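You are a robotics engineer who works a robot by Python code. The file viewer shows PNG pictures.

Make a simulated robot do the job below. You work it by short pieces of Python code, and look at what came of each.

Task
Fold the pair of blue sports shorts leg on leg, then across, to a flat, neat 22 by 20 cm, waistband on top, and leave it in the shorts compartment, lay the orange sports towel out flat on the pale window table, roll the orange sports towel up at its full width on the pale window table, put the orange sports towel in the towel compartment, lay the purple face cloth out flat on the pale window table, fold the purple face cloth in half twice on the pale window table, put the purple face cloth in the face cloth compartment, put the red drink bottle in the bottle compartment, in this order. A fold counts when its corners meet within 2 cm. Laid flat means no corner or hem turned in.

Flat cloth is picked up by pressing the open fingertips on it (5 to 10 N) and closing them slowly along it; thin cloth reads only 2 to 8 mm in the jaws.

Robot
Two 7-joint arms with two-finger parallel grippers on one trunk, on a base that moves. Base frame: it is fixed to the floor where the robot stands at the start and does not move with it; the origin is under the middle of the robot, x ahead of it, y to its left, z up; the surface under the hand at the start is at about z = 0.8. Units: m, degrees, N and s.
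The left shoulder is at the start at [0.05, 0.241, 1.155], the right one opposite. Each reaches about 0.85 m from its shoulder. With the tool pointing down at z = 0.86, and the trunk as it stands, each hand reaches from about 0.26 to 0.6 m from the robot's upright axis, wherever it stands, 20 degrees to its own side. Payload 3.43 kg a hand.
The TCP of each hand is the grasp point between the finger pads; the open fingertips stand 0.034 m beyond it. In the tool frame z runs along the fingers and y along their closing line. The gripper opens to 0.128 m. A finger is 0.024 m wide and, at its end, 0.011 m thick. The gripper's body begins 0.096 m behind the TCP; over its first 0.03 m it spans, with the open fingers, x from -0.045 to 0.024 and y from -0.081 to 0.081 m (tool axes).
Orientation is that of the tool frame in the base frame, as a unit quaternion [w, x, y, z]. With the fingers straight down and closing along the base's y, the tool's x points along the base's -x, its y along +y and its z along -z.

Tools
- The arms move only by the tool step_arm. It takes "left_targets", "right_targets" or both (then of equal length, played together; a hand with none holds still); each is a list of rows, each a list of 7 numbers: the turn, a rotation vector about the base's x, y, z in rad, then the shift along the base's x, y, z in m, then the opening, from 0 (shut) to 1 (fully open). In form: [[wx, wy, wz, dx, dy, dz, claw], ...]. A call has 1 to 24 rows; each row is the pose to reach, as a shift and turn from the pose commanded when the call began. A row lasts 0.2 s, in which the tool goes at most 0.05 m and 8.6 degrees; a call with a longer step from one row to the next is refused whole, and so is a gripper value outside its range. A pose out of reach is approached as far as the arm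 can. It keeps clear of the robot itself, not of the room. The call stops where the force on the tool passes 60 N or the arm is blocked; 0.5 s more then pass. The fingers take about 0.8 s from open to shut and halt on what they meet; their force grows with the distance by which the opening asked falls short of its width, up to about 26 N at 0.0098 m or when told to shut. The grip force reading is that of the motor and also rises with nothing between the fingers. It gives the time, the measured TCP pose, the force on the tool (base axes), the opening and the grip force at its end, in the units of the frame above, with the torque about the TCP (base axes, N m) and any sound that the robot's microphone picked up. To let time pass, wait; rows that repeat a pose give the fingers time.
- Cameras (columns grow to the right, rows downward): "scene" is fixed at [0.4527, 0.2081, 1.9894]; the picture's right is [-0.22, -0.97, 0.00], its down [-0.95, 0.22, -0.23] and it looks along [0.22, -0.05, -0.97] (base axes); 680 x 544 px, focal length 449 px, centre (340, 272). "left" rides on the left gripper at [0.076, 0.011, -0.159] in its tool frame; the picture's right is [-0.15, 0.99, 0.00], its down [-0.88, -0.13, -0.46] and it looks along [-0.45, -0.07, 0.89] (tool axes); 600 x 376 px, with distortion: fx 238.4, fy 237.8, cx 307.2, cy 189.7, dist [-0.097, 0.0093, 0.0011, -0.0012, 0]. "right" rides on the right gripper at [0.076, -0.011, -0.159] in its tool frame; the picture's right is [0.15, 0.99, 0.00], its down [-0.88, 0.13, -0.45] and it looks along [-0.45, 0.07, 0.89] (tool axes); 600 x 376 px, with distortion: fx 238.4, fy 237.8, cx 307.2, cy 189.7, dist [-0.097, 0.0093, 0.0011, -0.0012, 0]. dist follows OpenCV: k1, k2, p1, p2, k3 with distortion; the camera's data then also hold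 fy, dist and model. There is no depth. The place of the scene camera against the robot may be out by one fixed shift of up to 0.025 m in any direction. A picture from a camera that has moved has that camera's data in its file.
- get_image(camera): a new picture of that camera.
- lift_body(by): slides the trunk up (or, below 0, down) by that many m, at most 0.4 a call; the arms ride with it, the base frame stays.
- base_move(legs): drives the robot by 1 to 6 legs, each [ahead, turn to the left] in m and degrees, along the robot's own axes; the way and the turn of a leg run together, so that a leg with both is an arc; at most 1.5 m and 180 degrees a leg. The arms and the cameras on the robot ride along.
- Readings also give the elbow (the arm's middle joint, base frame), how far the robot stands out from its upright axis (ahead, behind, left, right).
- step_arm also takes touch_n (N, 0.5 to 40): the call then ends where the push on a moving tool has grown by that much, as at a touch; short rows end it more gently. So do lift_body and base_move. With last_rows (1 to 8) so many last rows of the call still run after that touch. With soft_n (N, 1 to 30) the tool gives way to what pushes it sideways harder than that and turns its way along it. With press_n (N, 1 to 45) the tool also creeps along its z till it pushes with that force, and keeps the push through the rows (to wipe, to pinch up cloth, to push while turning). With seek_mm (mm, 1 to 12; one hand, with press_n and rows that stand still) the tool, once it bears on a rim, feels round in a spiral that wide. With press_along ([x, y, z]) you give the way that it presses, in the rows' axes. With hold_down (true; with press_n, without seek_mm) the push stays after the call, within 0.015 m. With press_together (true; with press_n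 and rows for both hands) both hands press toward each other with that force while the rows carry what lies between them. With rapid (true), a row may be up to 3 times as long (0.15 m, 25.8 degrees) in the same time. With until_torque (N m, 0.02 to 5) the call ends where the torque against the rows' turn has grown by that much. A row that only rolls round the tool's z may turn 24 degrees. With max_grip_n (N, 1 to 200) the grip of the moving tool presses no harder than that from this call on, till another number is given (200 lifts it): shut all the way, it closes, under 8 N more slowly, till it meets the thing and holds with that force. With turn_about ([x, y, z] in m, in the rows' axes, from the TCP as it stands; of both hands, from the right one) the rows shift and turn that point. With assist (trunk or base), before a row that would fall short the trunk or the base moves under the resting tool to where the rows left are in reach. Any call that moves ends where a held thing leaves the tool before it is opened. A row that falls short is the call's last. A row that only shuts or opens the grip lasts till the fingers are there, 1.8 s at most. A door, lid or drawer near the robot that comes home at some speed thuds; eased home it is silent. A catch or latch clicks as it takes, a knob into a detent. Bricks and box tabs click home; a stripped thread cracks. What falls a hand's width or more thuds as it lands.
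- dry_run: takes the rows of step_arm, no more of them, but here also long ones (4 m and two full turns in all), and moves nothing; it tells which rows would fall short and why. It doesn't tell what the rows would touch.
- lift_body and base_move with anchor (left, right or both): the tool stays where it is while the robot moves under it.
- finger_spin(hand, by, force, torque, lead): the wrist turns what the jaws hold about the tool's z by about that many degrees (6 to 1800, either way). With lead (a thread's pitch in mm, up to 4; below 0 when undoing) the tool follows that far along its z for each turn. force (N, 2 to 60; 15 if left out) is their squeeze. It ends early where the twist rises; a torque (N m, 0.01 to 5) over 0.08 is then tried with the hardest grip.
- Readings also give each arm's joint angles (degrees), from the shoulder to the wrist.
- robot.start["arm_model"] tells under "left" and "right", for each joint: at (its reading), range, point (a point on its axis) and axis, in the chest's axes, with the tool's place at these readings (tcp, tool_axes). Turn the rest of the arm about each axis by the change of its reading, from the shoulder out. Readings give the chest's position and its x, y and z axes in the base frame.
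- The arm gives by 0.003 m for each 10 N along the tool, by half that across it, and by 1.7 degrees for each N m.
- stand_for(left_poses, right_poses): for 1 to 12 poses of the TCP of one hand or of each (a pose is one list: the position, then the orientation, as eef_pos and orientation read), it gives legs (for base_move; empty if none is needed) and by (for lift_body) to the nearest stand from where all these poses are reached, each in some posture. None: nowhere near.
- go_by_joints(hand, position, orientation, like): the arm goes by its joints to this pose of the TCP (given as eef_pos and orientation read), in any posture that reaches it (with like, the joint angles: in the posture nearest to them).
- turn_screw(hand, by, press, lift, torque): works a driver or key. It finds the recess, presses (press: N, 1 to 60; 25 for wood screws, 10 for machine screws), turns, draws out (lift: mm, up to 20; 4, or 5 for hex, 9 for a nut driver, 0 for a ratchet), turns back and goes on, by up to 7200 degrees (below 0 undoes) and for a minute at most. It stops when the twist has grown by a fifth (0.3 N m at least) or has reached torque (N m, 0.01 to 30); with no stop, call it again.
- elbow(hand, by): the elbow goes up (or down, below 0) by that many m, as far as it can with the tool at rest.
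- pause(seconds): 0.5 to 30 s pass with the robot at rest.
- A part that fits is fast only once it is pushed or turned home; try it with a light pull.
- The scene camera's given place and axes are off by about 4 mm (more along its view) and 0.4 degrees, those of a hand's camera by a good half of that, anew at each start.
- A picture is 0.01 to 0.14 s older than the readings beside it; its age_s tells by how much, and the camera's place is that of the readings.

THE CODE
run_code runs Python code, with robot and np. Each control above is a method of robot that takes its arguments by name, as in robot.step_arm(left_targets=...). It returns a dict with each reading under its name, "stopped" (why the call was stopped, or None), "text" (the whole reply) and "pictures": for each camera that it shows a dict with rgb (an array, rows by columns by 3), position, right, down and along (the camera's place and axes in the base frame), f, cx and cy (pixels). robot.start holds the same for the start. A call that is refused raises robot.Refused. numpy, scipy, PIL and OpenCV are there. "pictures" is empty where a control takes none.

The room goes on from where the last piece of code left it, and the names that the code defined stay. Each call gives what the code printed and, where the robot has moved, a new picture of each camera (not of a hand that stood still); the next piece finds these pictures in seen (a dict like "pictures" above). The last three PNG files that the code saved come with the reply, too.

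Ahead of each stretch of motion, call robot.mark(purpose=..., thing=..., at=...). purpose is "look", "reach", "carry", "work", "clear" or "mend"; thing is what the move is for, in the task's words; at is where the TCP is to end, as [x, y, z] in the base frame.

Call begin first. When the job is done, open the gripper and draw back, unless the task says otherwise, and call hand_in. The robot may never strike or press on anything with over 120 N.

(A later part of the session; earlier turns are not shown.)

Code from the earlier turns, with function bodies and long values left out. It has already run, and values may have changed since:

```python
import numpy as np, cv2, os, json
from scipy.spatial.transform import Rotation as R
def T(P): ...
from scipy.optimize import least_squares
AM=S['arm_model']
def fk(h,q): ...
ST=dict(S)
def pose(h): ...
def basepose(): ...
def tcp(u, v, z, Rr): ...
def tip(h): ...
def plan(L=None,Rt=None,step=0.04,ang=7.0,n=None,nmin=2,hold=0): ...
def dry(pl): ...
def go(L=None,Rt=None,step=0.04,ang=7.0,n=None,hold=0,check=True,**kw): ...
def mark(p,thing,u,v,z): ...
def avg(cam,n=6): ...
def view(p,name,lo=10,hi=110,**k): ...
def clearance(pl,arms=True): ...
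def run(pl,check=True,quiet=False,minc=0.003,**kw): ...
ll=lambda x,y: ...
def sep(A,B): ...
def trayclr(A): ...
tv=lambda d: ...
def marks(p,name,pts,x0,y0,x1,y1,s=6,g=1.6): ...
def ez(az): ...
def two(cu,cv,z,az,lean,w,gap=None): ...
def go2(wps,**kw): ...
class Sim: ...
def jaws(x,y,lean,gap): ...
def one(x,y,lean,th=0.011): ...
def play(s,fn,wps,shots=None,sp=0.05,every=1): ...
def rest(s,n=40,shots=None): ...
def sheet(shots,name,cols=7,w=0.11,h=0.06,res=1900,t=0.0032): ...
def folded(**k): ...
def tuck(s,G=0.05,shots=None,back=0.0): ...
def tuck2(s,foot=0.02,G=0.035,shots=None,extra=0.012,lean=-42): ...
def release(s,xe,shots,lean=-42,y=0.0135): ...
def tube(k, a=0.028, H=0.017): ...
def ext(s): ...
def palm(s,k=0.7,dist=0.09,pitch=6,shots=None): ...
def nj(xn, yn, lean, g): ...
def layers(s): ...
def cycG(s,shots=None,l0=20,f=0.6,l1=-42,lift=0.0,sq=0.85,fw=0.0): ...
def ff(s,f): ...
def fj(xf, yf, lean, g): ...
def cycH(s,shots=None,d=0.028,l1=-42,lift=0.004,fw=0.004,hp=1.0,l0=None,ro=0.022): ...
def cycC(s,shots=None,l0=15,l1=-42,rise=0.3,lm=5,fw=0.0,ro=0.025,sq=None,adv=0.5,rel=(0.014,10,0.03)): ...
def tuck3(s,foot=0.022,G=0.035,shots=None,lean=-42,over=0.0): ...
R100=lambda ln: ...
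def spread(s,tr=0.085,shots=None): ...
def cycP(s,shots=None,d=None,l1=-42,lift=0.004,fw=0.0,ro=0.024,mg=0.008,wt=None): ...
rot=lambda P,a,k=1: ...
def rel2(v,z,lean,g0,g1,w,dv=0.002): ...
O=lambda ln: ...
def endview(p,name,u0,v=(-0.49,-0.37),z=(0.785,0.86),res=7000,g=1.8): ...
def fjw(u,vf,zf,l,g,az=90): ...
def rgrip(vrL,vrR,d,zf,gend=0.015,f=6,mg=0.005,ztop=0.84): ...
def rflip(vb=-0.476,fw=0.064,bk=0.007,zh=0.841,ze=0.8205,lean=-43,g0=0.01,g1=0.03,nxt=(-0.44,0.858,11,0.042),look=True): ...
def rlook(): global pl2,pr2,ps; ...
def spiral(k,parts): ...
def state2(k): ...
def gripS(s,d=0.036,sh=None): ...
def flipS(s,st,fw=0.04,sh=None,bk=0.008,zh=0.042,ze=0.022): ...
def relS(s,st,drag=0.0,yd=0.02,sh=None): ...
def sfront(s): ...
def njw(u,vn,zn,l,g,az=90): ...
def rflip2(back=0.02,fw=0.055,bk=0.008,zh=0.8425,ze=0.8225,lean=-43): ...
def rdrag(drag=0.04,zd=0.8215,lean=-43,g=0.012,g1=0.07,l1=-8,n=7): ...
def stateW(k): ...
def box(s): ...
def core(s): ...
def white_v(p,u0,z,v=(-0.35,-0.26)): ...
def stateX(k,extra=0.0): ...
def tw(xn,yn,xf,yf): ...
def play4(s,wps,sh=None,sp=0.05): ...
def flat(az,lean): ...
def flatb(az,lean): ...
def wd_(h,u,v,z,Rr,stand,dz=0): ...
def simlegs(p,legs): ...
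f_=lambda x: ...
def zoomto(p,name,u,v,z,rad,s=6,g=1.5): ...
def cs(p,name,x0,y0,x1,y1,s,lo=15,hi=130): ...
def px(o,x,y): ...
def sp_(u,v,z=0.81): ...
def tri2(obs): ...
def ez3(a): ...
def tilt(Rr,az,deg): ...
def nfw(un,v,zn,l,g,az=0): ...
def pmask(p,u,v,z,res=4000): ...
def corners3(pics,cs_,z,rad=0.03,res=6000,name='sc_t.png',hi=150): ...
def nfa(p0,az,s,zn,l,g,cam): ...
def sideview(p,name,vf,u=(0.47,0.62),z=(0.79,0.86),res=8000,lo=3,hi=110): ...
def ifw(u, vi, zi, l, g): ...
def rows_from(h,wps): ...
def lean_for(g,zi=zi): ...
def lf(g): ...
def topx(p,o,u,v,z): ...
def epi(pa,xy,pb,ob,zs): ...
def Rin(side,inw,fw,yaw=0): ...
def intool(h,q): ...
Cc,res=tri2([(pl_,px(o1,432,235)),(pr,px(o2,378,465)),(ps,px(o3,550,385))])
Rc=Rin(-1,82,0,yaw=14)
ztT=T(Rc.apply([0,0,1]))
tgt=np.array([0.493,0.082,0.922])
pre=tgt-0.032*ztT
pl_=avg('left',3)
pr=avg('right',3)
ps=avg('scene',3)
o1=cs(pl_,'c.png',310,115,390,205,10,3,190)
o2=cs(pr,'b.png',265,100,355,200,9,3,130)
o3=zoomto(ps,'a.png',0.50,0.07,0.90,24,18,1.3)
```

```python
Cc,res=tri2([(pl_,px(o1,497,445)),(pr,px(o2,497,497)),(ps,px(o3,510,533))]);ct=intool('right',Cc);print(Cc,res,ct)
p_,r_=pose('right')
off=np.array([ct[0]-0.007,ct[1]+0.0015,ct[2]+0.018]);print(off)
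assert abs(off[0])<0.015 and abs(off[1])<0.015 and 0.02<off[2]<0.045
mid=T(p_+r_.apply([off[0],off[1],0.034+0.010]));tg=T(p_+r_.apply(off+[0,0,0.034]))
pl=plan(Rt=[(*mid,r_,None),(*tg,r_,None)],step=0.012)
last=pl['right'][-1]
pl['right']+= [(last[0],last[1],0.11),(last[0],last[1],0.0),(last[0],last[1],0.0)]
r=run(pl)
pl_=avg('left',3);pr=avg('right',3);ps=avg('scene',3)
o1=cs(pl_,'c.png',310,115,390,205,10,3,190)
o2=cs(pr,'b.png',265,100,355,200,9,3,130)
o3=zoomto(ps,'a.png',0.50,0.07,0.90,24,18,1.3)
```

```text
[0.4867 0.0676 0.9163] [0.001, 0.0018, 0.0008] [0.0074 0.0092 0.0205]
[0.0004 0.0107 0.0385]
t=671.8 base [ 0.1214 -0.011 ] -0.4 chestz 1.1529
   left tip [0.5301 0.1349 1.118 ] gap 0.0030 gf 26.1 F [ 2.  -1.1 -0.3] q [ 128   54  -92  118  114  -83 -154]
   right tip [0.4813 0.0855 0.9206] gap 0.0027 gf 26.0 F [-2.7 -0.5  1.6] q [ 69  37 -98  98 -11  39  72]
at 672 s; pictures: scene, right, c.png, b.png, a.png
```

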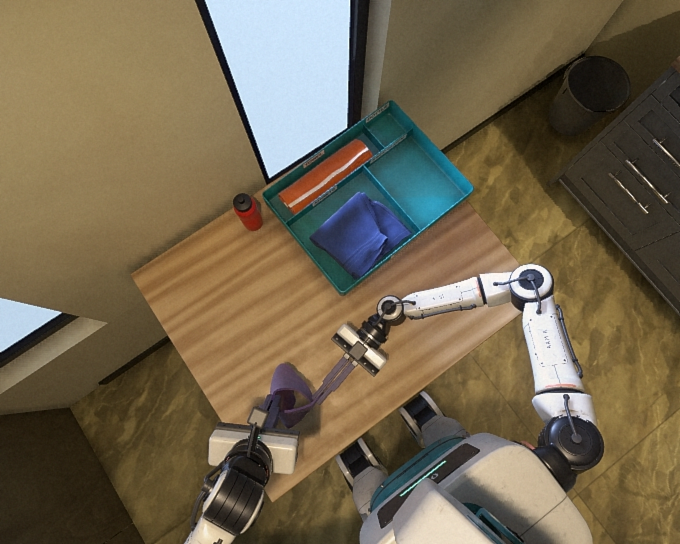

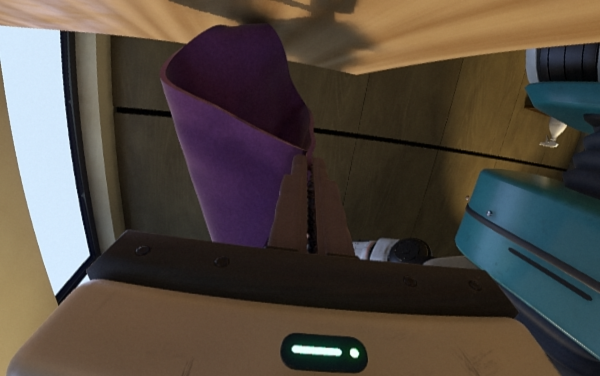

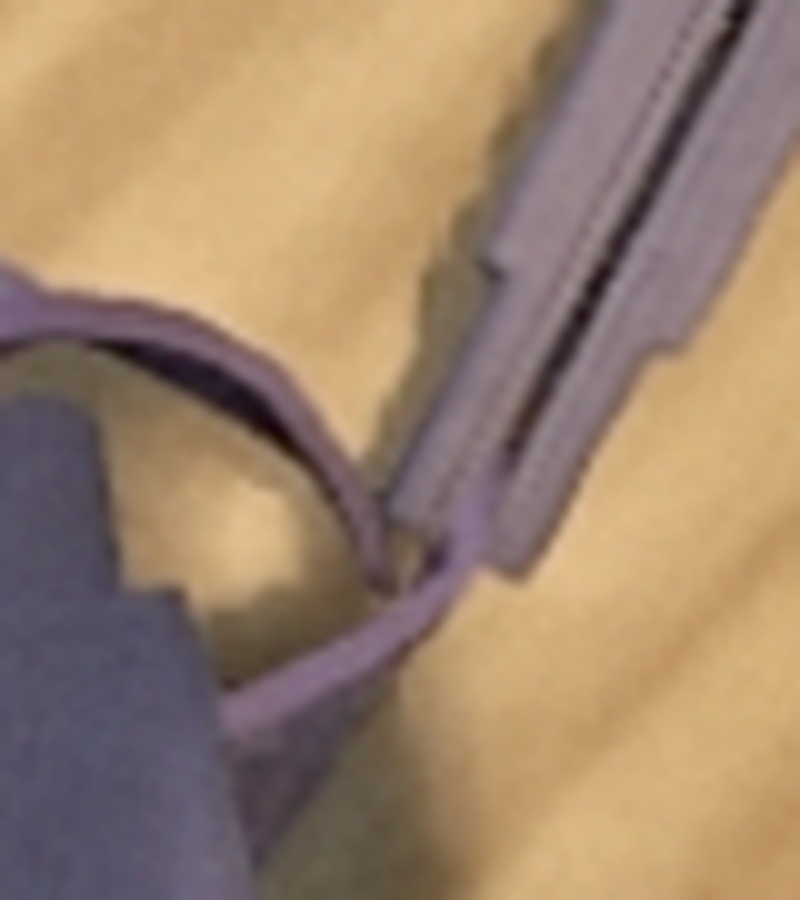

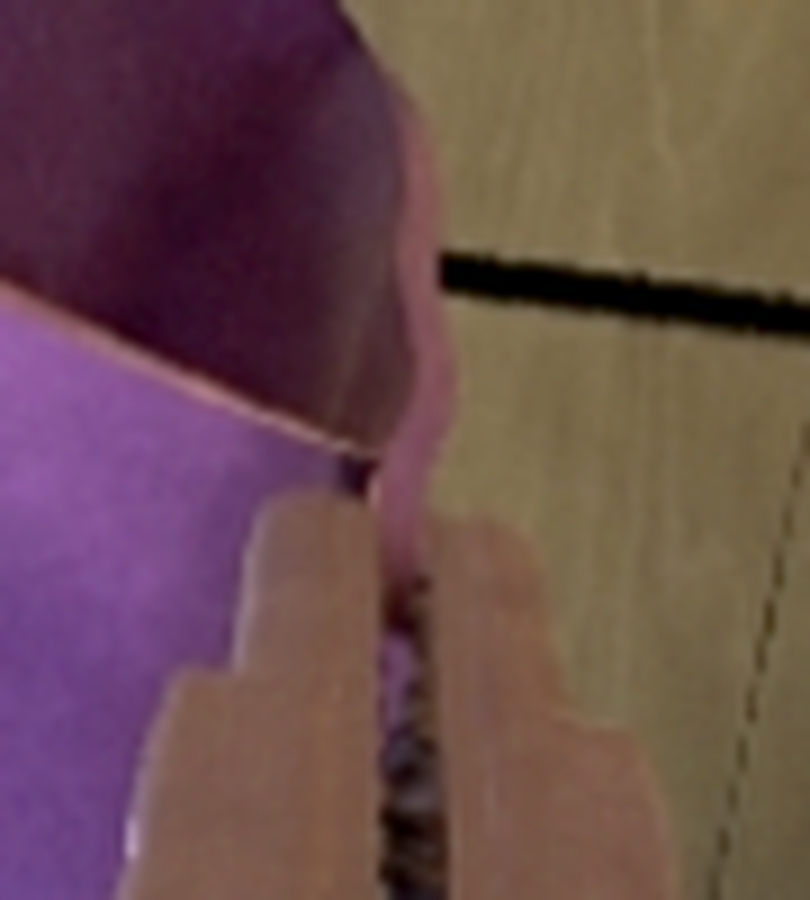

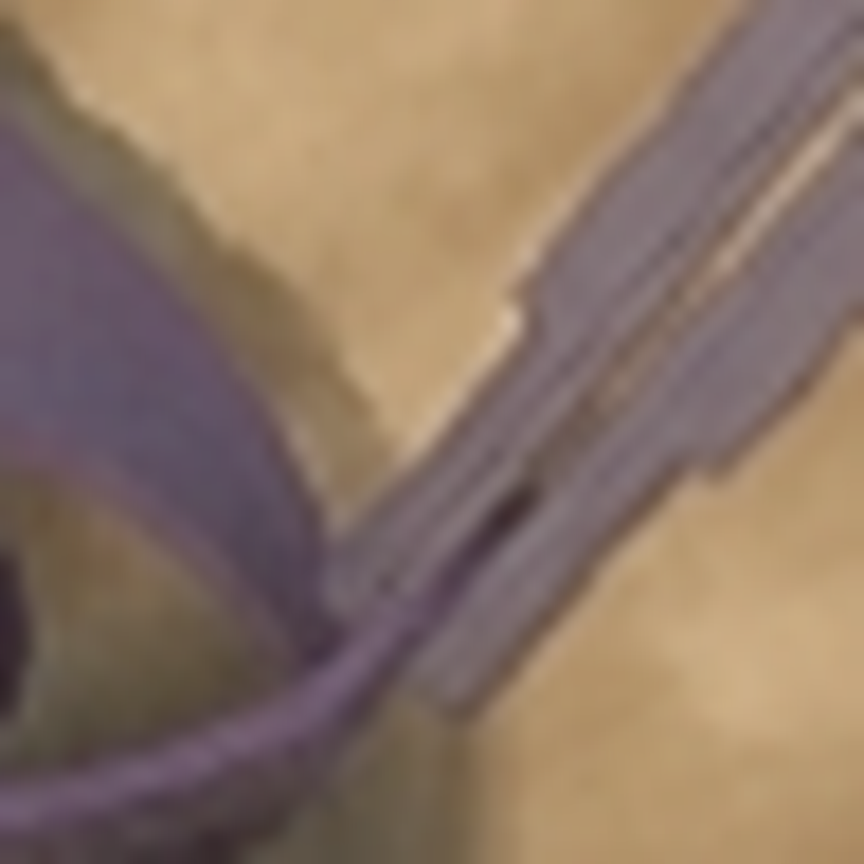

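```python
L_=[(0.522,0.158,1.125,Rin(1,-20,0,-95),None),(0.505,0.188,1.118,Rin(1,-10,0,-50),None),(0.485,0.206,1.095,Rin(1,2,0,-15),None),(0.47,0.210,1.075,Rin(1,10,0,0),None)]
R_=[(0.483,0.052,0.95,Rin(-1,68,0,10),None),(0.482,0.018,0.995,Rin(-1,48,0,6),None),(0.476,-0.003,1.045,Rin(-1,26,0,2),None),(0.47,-0.007,1.075,Rin(-1,10,0,0),None)]
pl=plan(L_,R_,step=0.03,ang=7)
def seps(pl): return [round(float(np.linalg.norm(a[0]+a[1].apply([0,0,0.034])-b[0]-b[1].apply([0,0,0.034]))),3) for a,b in zip(pl['left'],pl['right'])]
print(len(pl['left']),clearance(pl),seps(pl))
mark('mend','purple face cloth',0.47,0.10,1.075)
r=run(pl)
pl_=avg('left',2);pr=avg('right',2);ps=avg('scene',2)
o1=cs(pl_,'c.png',150,40,450,300,3,3,190)
o2=cs(pr,'b.png',150,40,450,300,3,3,190)
```

```text
20 (0.172, 18, (22, 10)) [0.209, 0.209, 0.209, 0.209, 0.208, 0.208, 0.208, 0.208, 0.209, 0.21, 0.21, 0.211, 0.212, 0.212, 0.213, 0.214, 0.215, 0.215, 0.216, 0.217]
t=676.3 base [ 0.1214 -0.011 ] -0.4 chestz 1.1533
   left tip [0.4696 0.2093 1.0757] gap 0.0030 gf 26.5 F [0.6 0.9 0.7] q [ 142   59 -115  116  128  -90  -35]
   right tip [ 0.469  -0.0072  1.0751] gap 0.0027 gf 25.8 F [ 0.5  0.3 -1.1] q [ 155   10 -128  104  -21   62  145]
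at 679 s; pictures: scene, right, left, c.png, b.png
```

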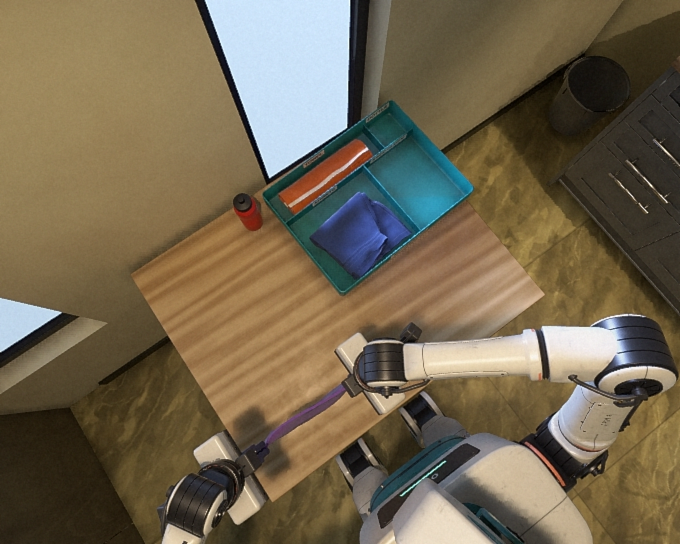

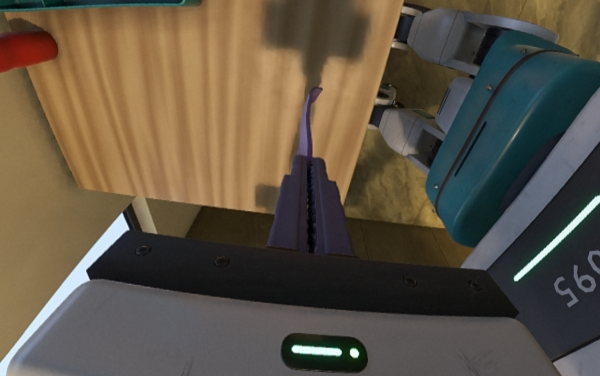

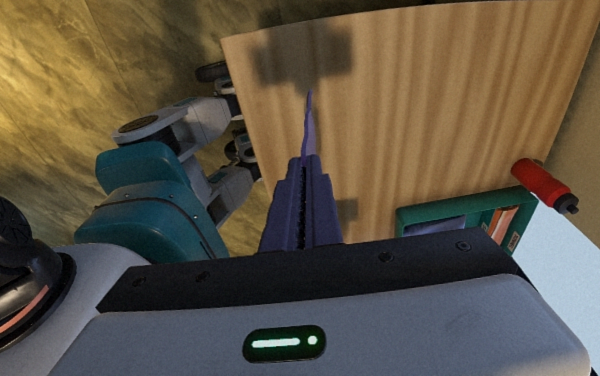

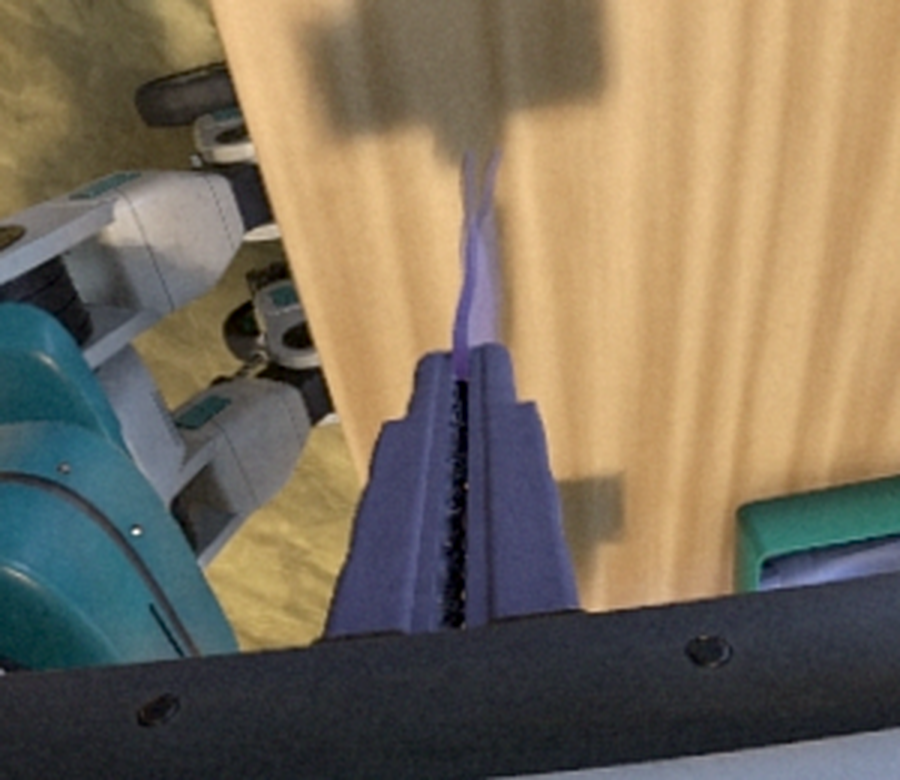

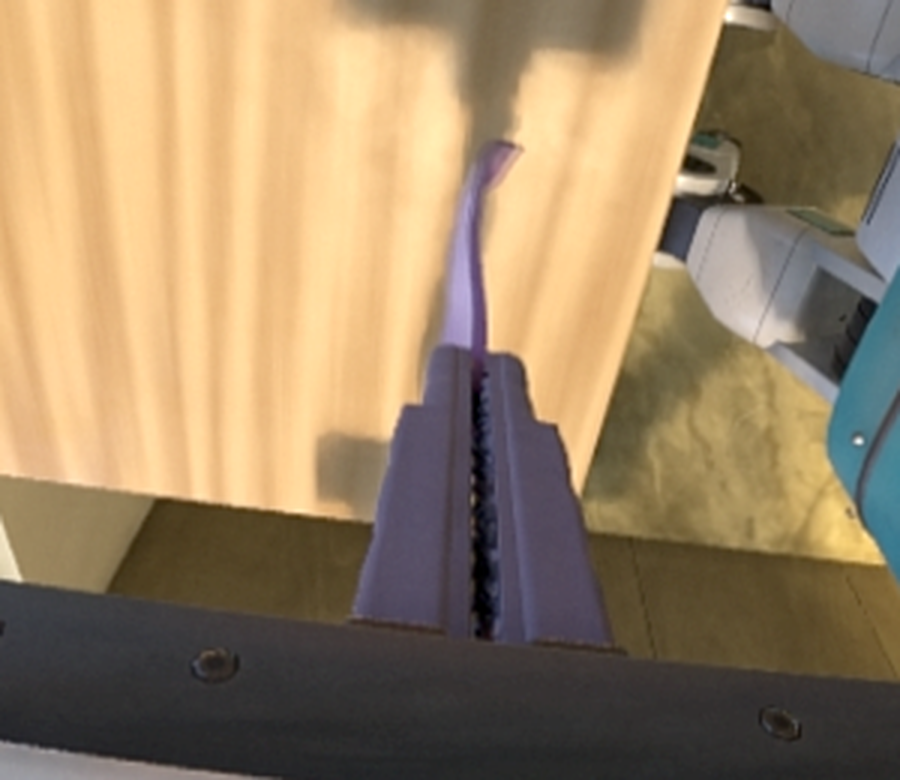

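```python
pts=[(0.482,1.038,2),(0.525,1.003,8),(0.585,0.958,16),(0.635,0.924,22),(0.672,0.904,25)]
L_=[(u,0.212,z,Rin(1,10,f),None) for u,z,f in pts];R_=[(u,-0.009,z,Rin(-1,10,f),None) for u,z,f in pts]
pl=plan(L_,R_,step=0.02,ang=6);print(len(pl['left']),clearance(pl))
mark('mend','purple face cloth',0.672,0.10,0.904)
r=run(pl)
pl_=avg('left',6);pr=avg('right',6);ps=avg('scene',6)
view(ps,'a.png',10,220,u=(0.44,0.72),v=(-0.08,0.28),z=0.805,res=3000)
view(pl_,'c.png',5,190,u=(0.44,0.72),v=(-0.08,0.28),z=0.805,res=3000)
view(pr,'b.png',5,190,u=(0.44,0.72),v=(-0.08,0.28),z=0.805,res=3000)
```

```text
14 (0.174, 0, (22, 10))
t=682.4 base [ 0.1214 -0.011 ] -0.4 chestz 1.1533
   left tip [0.672  0.212  0.9036] gap 0.0030 gf 25.8 F [0.  0.6 0.1] q [ 115   52 -124  108   86  -50  -35]
   right tip [ 0.6727 -0.0091  0.9042] gap 0.0027 gf 26.3 F [-1.1 -0.1 -0.4] q [ 132   -4 -147   96  -63   23  163]
at 683 s; pictures: scene, right, left, a.png, c.png, b.png
```

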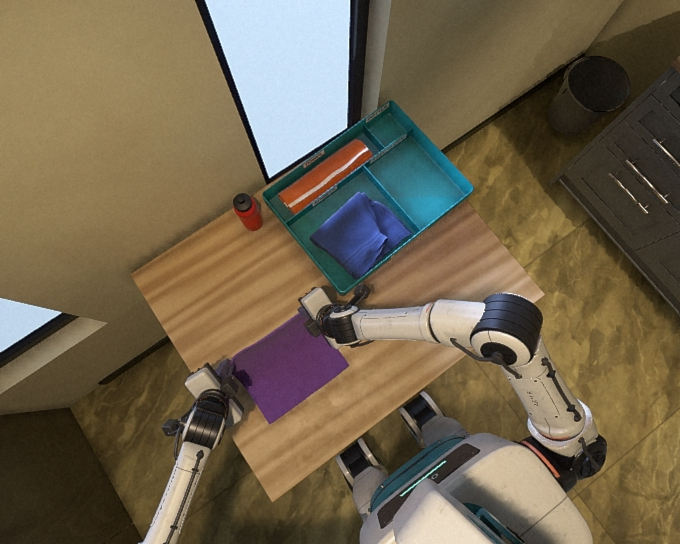

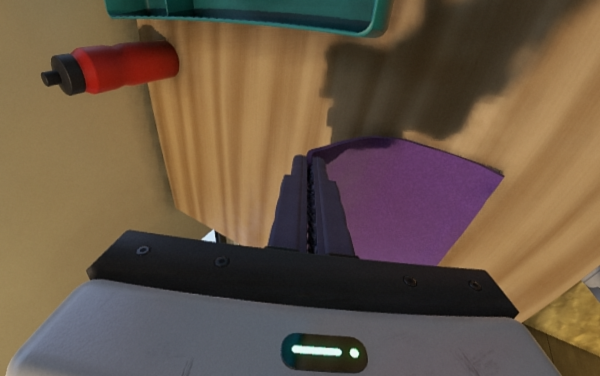

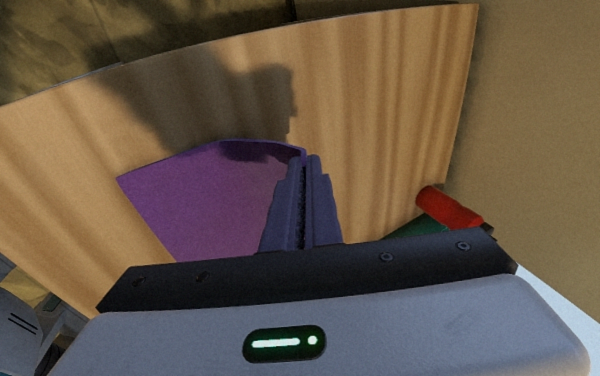

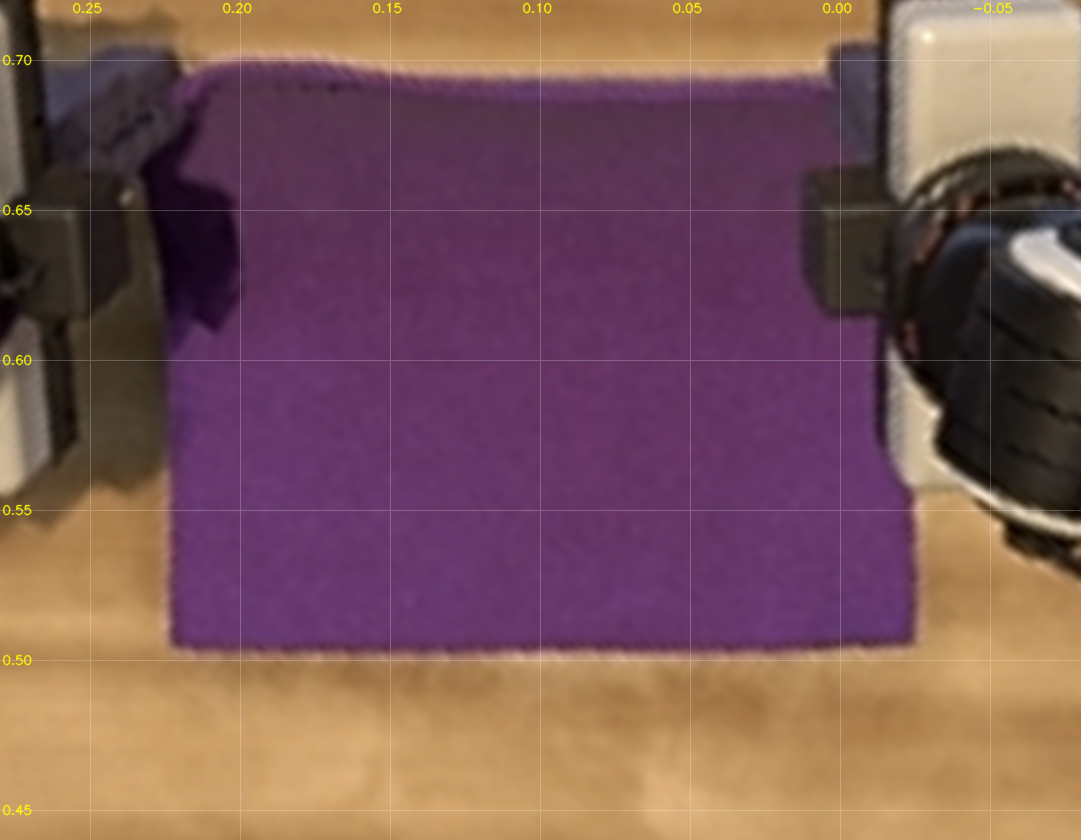

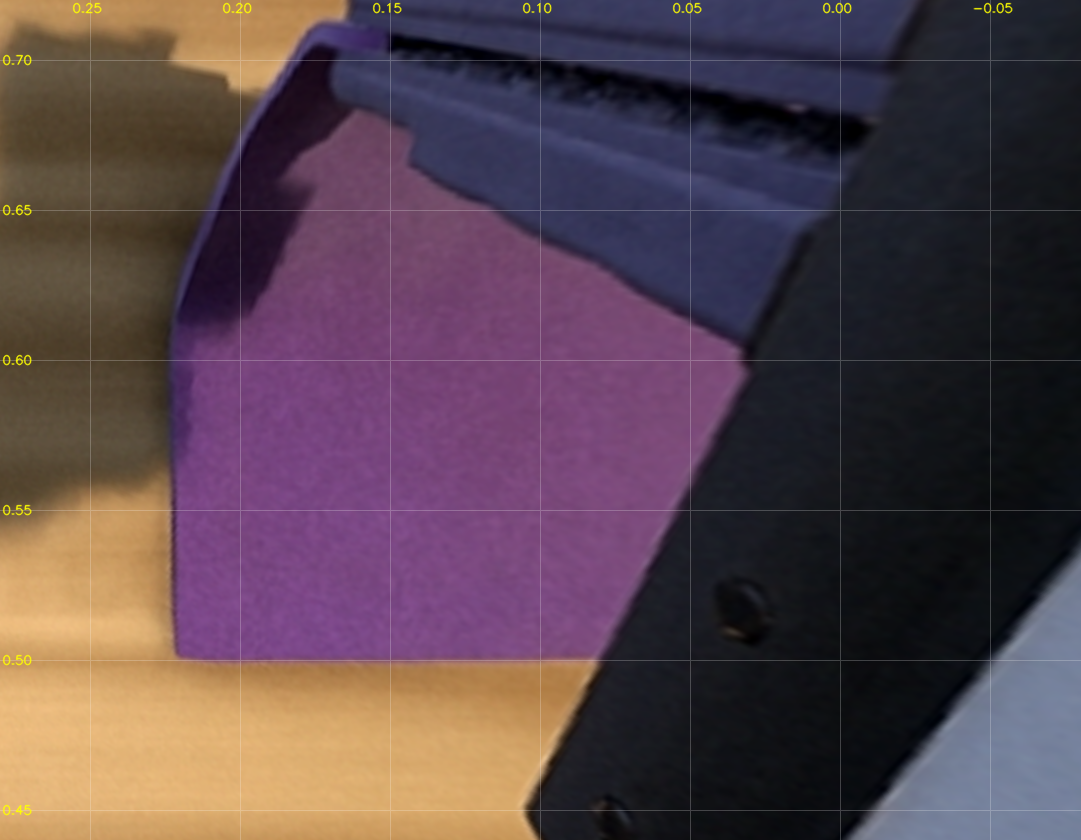

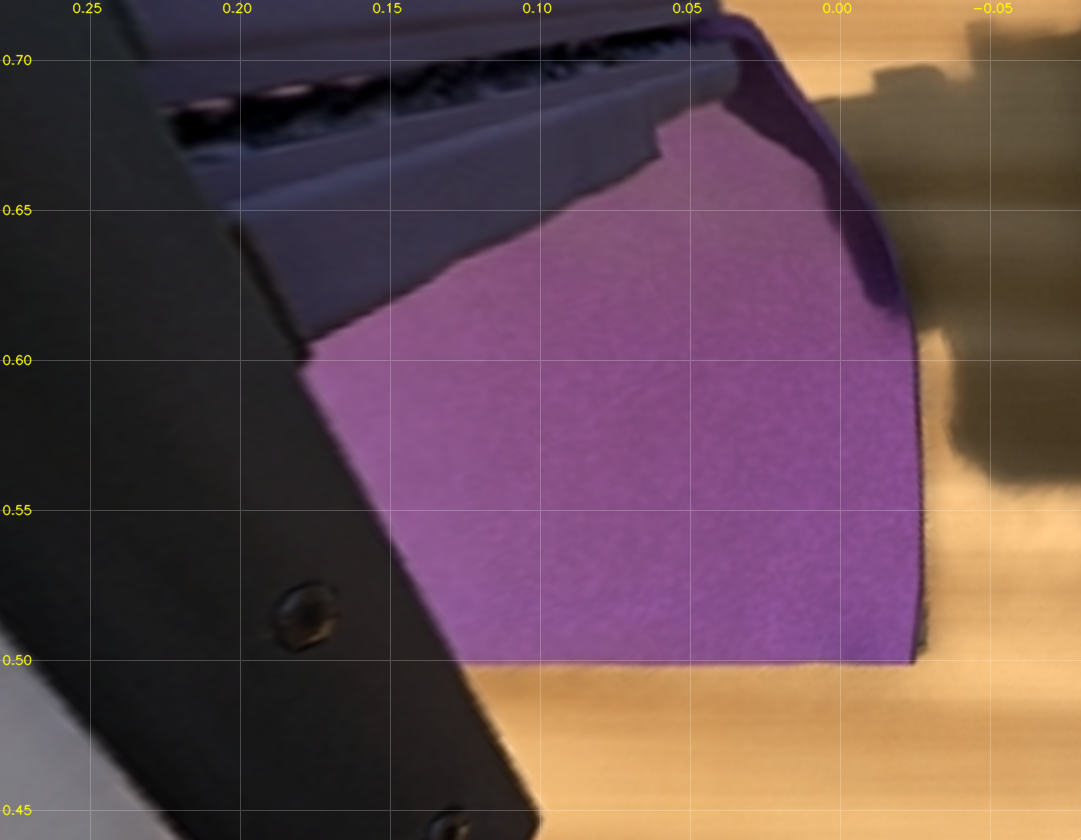

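```python
pts=[(0.64,0.905,27,0.0),(0.60,0.898,30,0.25),(0.565,0.878,34,0.6),(0.538,0.847,38,0.9),(0.5225,0.820,40,1.0)]
L_=[(u-0.003*k,0.212-0.0135*k,z,Rin(1,10,f),None) for u,z,f,k in pts];R_=[(u+0.003*k,-0.009-0.0145*k,z,Rin(-1,10,f),None) for u,z,f,k in pts]
pl=plan(L_,R_,step=0.018,ang=6);print(len(pl['left']),clearance(pl),seps(pl)[-1])
mark('mend','purple face cloth',0.52,0.09,0.82)
r=run(pl)
pl_=avg('left',8);pr=avg('right',8);ps=avg('scene',8)
view(ps,'a.png',10,220,u=(0.44,0.68),v=(-0.08,0.28),z=0.81,res=3000)
o1=cs(pl_,'c.png',200,70,400,260,5,3,150)
o2=cs(pr,'b.png',220,70,420,260,5,3,150)
```

```text
11 (0.177, 4, (19, 13)) 0.222
NOT RUN: left hand would fall short: row 10, 11 (row 10: joint 4 at its end (1 is at the shoulder); short by 0.017 m and 1.0 degrees; the last pose is in reach with the trunk moved by 0.05 m; with assist the robot looks for a place from which the rows are in reach)
right hand would fall short: row 2, 3, 4, 5, 6, 7, 8, 9, 10, 11 (row 2: joint 3, 7 at its end (1 is at the shoulder); short by 0.016 m and 1.0 degrees; another posture of the arm reaches the last pose; with assist the robot looks for a place from which the rows are in reach)
at 683 s; pictures: scene, a.png, c.png, b.png
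```

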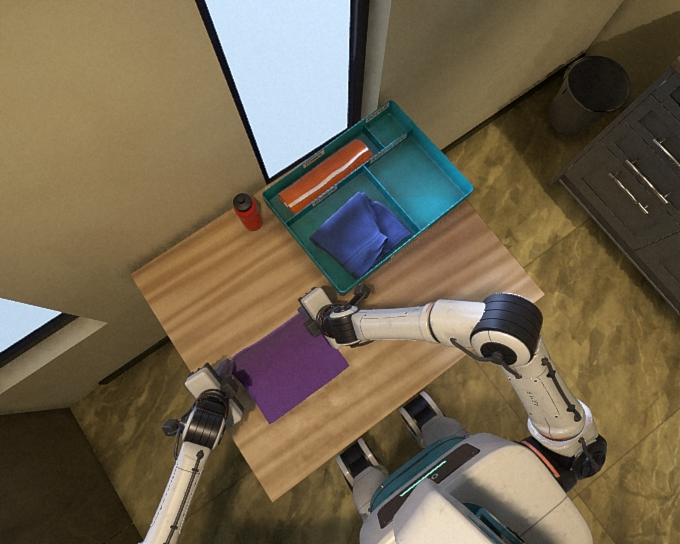

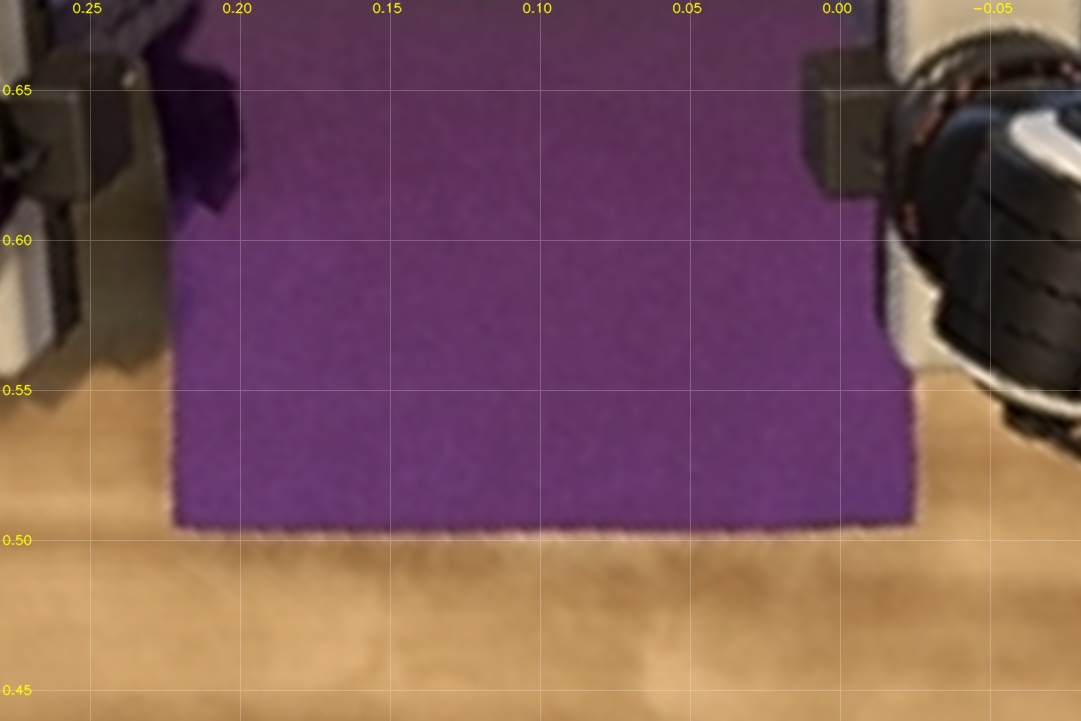

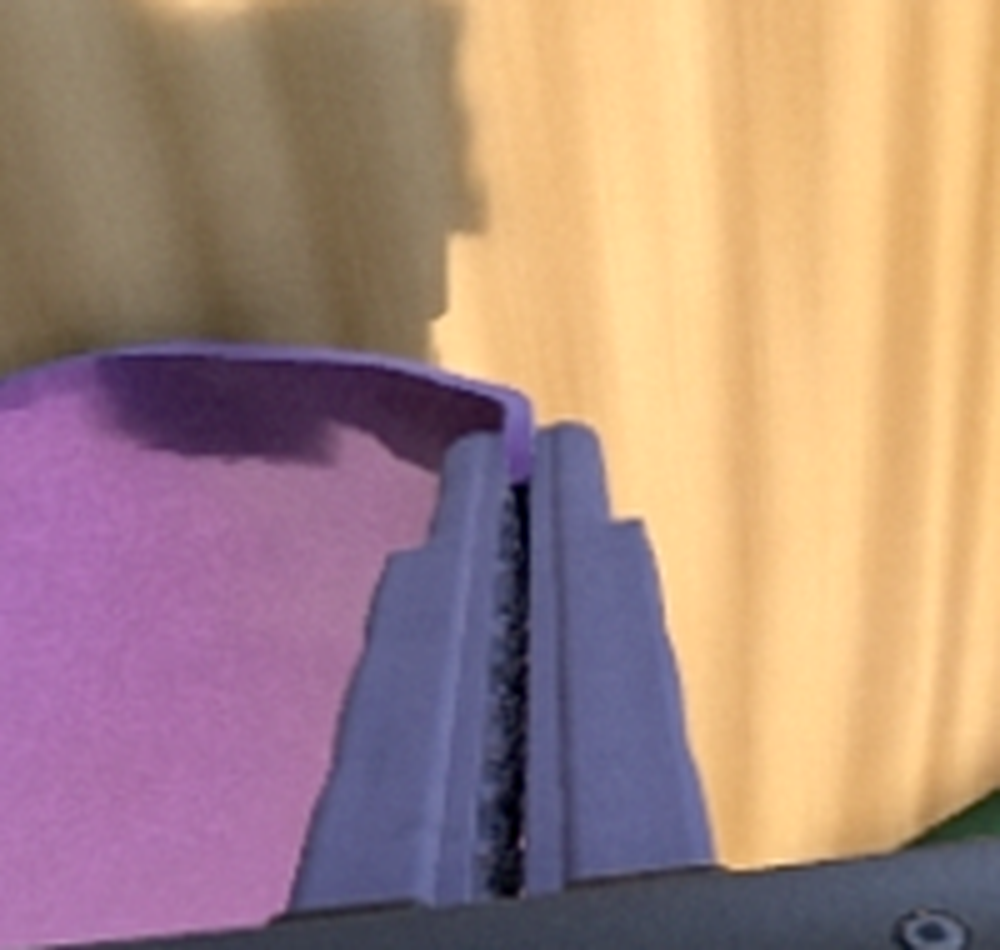

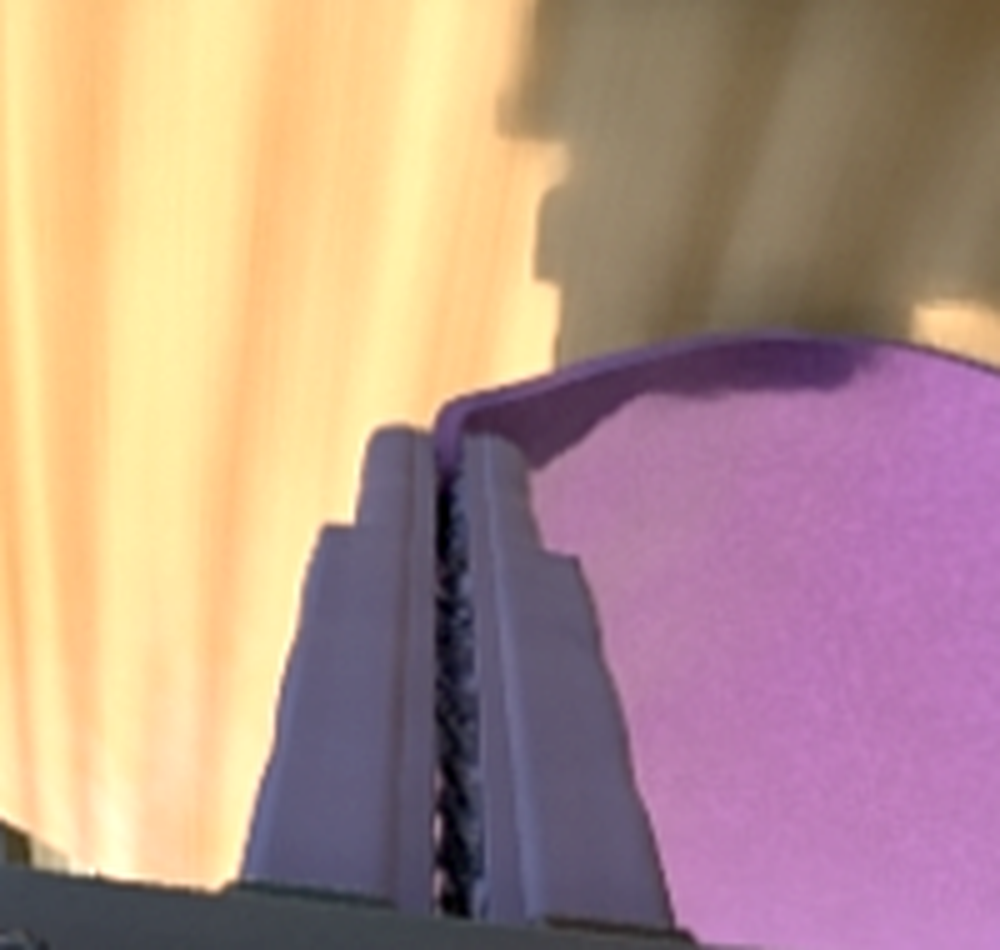

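```python
print(ST['right_elbow'] if 'right_elbow' in ST else [k for k in ST if 'elbow' in k])
def fold1(fend,fend_r=None,inr=10):
    fr=fend if fend_r is None else fend_r
    pts=[(0.64,0.905,0.15,0.0),(0.60,0.898,0.35,0.25),(0.565,0.878,0.6,0.6),(0.538,0.847,0.85,0.9),(0.5245,0.819,1,1.0)]
    L_=[(u-0.003*k,0.212-0.0135*k,z,Rin(1,10,25+(fend-25)*f),None) for u,z,f,k in pts];R_=[(u+0.003*k,-0.009-0.0145*k,z,Rin(-1,10+(inr-10)*min(1,2*f),25+(fr-25)*f),None) for u,z,f,k in pts]
    return L_,R_
for fe in (32,28,25,20,15):
    L_,R_=fold1(fe);print(fe,dry(plan(L=L_,step=0.018))[:120],'|',dry(plan(Rt=R_,step=0.018))[:150])
for inr in (18,25):
    L_,R_=fold1(28,inr=inr);print(inr,dry(plan(Rt=R_,step=0.018))[:150])
```

```text
[0.463, -0.047, 1.346]
32 every row is in reach | right hand would fall short: row 2, 3, 4, 5, 6, 7, 8, 9, 10, 11 (row 2: joint 3, 7 at its end (1 is at the shoulder); short by 0.01 m and 1.0 degrees;
28 every row is in reach | right hand would fall short: row 3, 4, 5, 6, 7, 8, 9, 10, 11 (row 3: joint 3, 7 at its end (1 is at the shoulder); short by 0.019 m and 1.0 degrees; a
25 every row is in reach | right hand would fall short: row 3, 4, 5, 6, 7, 8, 9, 10, 11 (row 3: joint 3, 7 at its end (1 is at the shoulder); short by 0.017 m and 0.0 degrees; a
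20 every row is in reach | right hand would fall short: row 4, 5, 6, 7, 8, 9, 10, 11 (row 4: joint 3, 7 at its end (1 is at the shoulder); short by 0.018 m and 0.0 degrees; anot
15 every row is in reach | right hand would fall short: row 6, 7, 8, 9, 10, 11 (row 6: joint 3, 7 at its end (1 is at the shoulder); short by 0.018 m and 1.0 degrees; another po
18 right hand would fall short: row 2, 3, 4, 5, 6, 7, 8, 9, 10, 11 (row 2: joint 3, 7 at its end (1 is at the shoulder); short by 0.006 m and 1.0 degrees
25 right hand would fall short: row 2, 3, 4, 5, 6, 7, 8, 9, 10, 11 (row 2: joint 3, 7 at its end (1 is at the shoulder); short by 0.007 m and 1.0 degrees
at 683 s; pictures: scene
```

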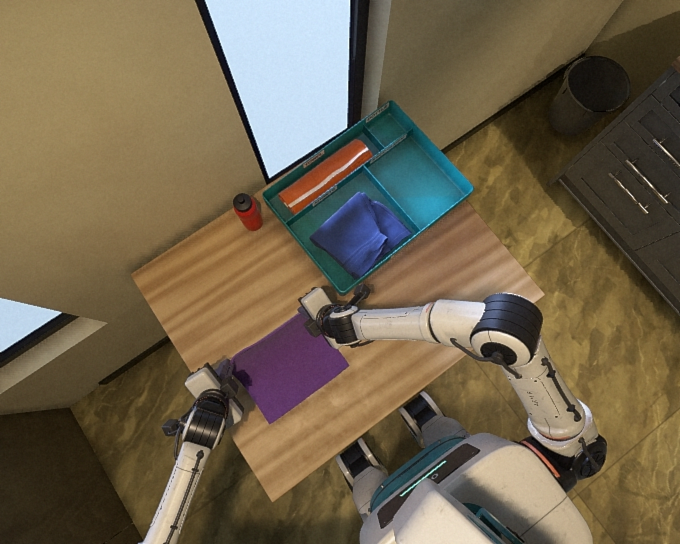

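```python
print(AM['right']['range'])
def postures(h,u,v,z,Rr,q0,q2s):
    b,hb=basepose();Rb=R.from_rotvec([0,0,hb]);c=b+[0,0,ST['chest position'][2]]
    p=Rb.inv().apply(tcp(u,v,z,Rr)-c);Rm=Rb.inv()*Rr;q=np.array(q0,float)
    for q3 in q2s:
        def f(x):
            a,Ra,_=fk(h,x);return np.r_[(a-p)*100,(R.from_matrix(Ra)*Rm.inv()).as_rotvec()*30,(x[2]-q3)*0.05]
        s=least_squares(f,q);q=s.x;pts=fk(h,q)[2]
        print('  ',q.round(),'err %.4f'%(np.linalg.norm(s.fun[:6])/100),'elbow',T(c+Rb.apply(pts[3])).round(3))
q0=ST['right_joint angles']
print('now');postures('right',*tip('right'),pose('right')[1],q0,range(-150,-69,10))
for fe in (32,20):
    print('end',fe);postures('right',0.5275,-0.0235,0.819,Rin(-1,10,fe),q0,range(-150,-69,10))
```

```text
[[-66.0, 170.0], [-23.0, 147.0], [-147.0, 147.0], [2.0, 144.0], [-164.0, 164.0], [-115.0, 115.0], [-172.0, 172.0]]
now
   [ 134.   -7. -150.   96.  -54.   19.  158.] err 0.0000 elbow [ 0.402 -0.204  1.354]
   [ 128.    2. -140.   96.  -75.   30.  170.] err 0.0000 elbow [ 0.424 -0.25   1.331]
   [ 121.    9. -130.   96.  -86.   40.  173.] err 0.0000 elbow [ 0.441 -0.286  1.3  ]
   [ 113.   14. -120.   96.  -94.   49.  173.] err 0.0000 elbow [ 0.454 -0.313  1.264]
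   [ 105.   18. -110.   96. -101.   58.  171.] err 0.0000 elbow [ 0.462 -0.33   1.225]
   [  97.   20. -100.   96. -107.   66.  169.] err 0.0000 elbow [ 0.466 -0.34   1.186]
   [  89.   20.  -90.   96. -113.   74.  166.] err 0.0000 elbow [ 0.467 -0.344  1.147]
   [  81.   20.  -80.   96. -119.   81.  163.] err 0.0000 elbow [ 0.464 -0.34   1.108]
   [  72.   18.  -70.   96. -126.   88.  158.] err 0.0000 elbow [ 0.458 -0.33   1.069]
end 32
   [ 169.  -66. -150.  128.  -31.  -34.  188.] err 0.0000 elbow [0.212 0.034 1.266]
   [ 185.  -74. -140.  128.  -38.  -40.  201.] err 0.0000 elbow [0.181 0.049 1.229]
   [ 198.  -77. -130.  128.  -40.  -43.  207.] err 0.0000 elbow [0.168 0.053 1.21 ]
   [ 209.  -79. -120.  128.  -41.  -45.  210.] err 0.0000 elbow [0.159 0.055 1.196]
   [ 221.  -80. -110.  128.  -42.  -46.  213.] err 0.0000 elbow [0.153 0.056 1.186]
   [ 232.  -80. -100.  128.  -42.  -48.  215.] err 0.0000 elbow [0.148 0.056 1.176]
   [243. -80. -90. 128. -43. -49. 217.] err 0.0000 elbow [0.143 0.057 1.168]
   [254. -80. -80. 128. -43. -50. 219.] err 0.0000 elbow [0.139 0.057 1.159]
   [266. -80. -70. 128. -43. -52. 221.] err 0.0000 elbow [0.135 0.056 1.149]
end 20
   [ 135.  -16. -150.  121. -130.   15.  246.] err 0.0000 elbow [ 0.39  -0.161  1.352]
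   [ 124.    0. -140.  121. -115.   32.  219.] err 0.0000 elbow [ 0.434 -0.242  1.316]
   [ 114.   11. -130.  121. -115.   46.  209.] err 0.0000 elbow [ 0.456 -0.297  1.266]
   [ 103.   18. -120.  121. -118.   57.  202.] err 0.0000 elbow [ 0.464 -0.333  1.213]
   [  93.   22. -110.  121. -121.   67.  196.] err 0.0000 elbow [ 0.463 -0.355  1.162]
   [  83.   25. -100.  121. -124.   76.  190.] err 0.0000 elbow [ 0.456 -0.367  1.113]
   [  72.   26.  -90.  121. -128.   83.  184.] err 0.0000 elbow [ 0.443 -0.371  1.066]
   [  62.   25.  -80.  121. -133.   91.  178.] err 0.0000 elbow [ 0.426 -0.367  1.021]
   [  52.   22.  -70.  121. -139.   98.  171.] err 0.0000 elbow [ 0.404 -0.355  0.977]
at 683 s; pictures: none, as the robot has not moved
```

```python
def post1(h,u,v,z,Rr,q0,q3):
    b,hb=basepose();Rb=R.from_rotvec([0,0,hb]);c=b+[0,0,ST['chest position'][2]]
    p=Rb.inv().apply(tcp(u,v,z,Rr)-c);Rm=Rb.inv()*Rr
    def f(x):
        a,Ra,_=fk(h,x);return np.r_[(a-p)*100,(R.from_matrix(Ra)*Rm.inv()).as_rotvec()*30,(x[2]-q3)*0.05]
    return least_squares(f,np.array(q0,float)).x.round()
qs=[97,20,-100,96,-107,66,169]
for inw,fw,yaw in [(10,30,0),(20,30,0),(30,30,0),(10,30,20),(10,30,30),(20,30,20),(30,30,10),(10,10,10),(10,0,0),(20,15,10),(0,30,30),(0,30,40)]:
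    print(inw,fw,yaw,[post1('right',0.5275,-0.0235,0.819,Rin(-1,inw,fw,yaw),qs,q3) for q3 in (-120,-95)])
# earlier reply: does a plain row path with a turn get through from the present posture?
for inr,yw,fe in [(10,20,25),(10,30,25),(20,20,25),(25,15,25),(10,15,10),(15,25,20),(30,10,30)]:
    pts=[(0.64,0.905,0.15,0.0),(0.60,0.898,0.35,0.25),(0.565,0.878,0.6,0.6),(0.538,0.847,0.85,0.9),(0.5245,0.819,1,1.0)]
    R_=[(u+0.003*k,-0.009-0.0145*k,z,Rin(-1,10+(inr-10)*min(1,0.3+1.5*f),25+(fe-25)*f,yw*min(1,0.3+1.5*f)),None) for u,z,f,k in pts]
    print(inr,yw,fe,dry(plan(Rt=R_,step=0.018))[:150])
```

```text
10 30 0 [array([  98.,   17., -120.,  127., -135.,   68.,  212.]), array([  71.,   25.,  -95.,  127., -143.,   87.,  191.])]
20 30 0 [array([  94.,   28., -120.,  131., -146.,   59.,  208.]), array([  69.,   35.,  -95.,  131., -147.,   72.,  186.])]
30 30 0 [array([  90.,   39., -120.,  131., -154.,   46.,  203.]), array([  66.,   44.,  -95.,  131., -148.,   55.,  181.])]
10 30 20 [array([  97.,   28., -120.,  128., -136.,   54.,  186.]), array([  72.,   34.,  -95.,  128., -138.,   70.,  167.])]
10 30 30 [array([  97.,   32., -120.,  126., -132.,   47.,  170.]), array([  73.,   38.,  -95.,  126., -132.,   62.,  153.])]
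20 30 20 [array([  95.,   37., -120.,  127., -135.,   40.,  175.]), array([  72.,   43.,  -95.,  127., -132.,   54.,  158.])]
30 30 10 [array([  91.,   42., -120.,  127., -144.,   34.,  184.]), array([  68.,   47.,  -95.,  127., -136.,   46.,  164.])]
10 10 10 [array([ 105.,   20., -120.,  113.,  -95.,   50.,  172.]), array([  82.,   26.,  -95.,  113., -108.,   73.,  167.])]
10 0 0 [array([ 105.,   17., -120.,  104.,  -79.,   53.,  169.]), array([ 83.,  24., -95., 104., -96.,  74., 170.])]
20 15 10 [array([ 101.,   30., -120.,  119., -107.,   42.,  172.]), array([  78.,   36.,  -95.,  119., -113.,   61.,  164.])]
0 30 30 [array([  99.,   22., -120.,  127., -134.,   60.,  181.]), array([  72.,   30.,  -95.,  127., -139.,   78.,  162.])]
0 30 40 [array([  98.,   27., -120.,  127., -133.,   53.,  167.]), array([  73.,   34.,  -95.,  127., -135.,   70.,  149.])]
10 20 25 every row is in reach
10 30 25 every row is in reach
20 20 25 every row is in reach
25 15 25 every row is in reach
10 15 10 every row is in reach
15 25 20 every row is in reach
30 10 30 every row is in reach
at 683 s; pictures: scene
```

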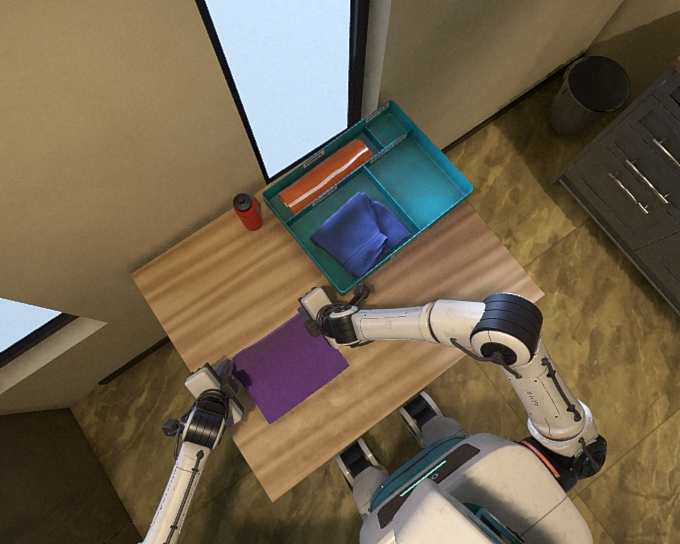

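```python
pts=[(0.64,0.905,0.15,0.0),(0.60,0.898,0.35,0.25),(0.565,0.878,0.6,0.6),(0.538,0.847,0.85,0.9),(0.524,0.818,1,1.0)]
L_=[(u-0.003*k,0.212-0.0135*k,z,Rin(1,10,25+5*f),None) for u,z,f,k in pts]
R_=[(u+0.003*k,-0.009-0.0135*k,z,Rin(-1,10-6*f,25-f,24*min(1,0.3+1.2*f)),None) for u,z,f,k in pts]
pl=plan(L_,R_,step=0.018,ang=6);print(len(pl['left']),clearance(pl),seps(pl)[-1])
mark('mend','purple face cloth',0.52,0.09,0.82)
r=run(pl)
pl_=avg('left',8);pr=avg('right',8);ps=avg('scene',8)
view(ps,'a.png',10,220,u=(0.44,0.68),v=(-0.08,0.28),z=0.81,res=3000)
o1=cs(pl_,'c.png',200,70,400,260,5,3,150)
o2=cs(pr,'b.png',220,70,420,260,5,3,150)
```

```text
11 (0.164, 10, (22, 10)) 0.221
t=685.4 base [ 0.1214 -0.011 ] -0.4 chestz 1.1537
   left tip [0.5215 0.199  0.8182] gap 0.0030 gf 25.7 F [ 1.4  0.4 -1. ] q [  96   68 -124  141   37  -56   -2]
   right tip [ 0.5274 -0.0225  0.8186] gap 0.0027 gf 26.0 F [ 0.5  0.6 -1. ] q [  92   26 -110  123 -124   64  172]
at 685 s; pictures: scene, right, left, a.png, c.png, b.png
```

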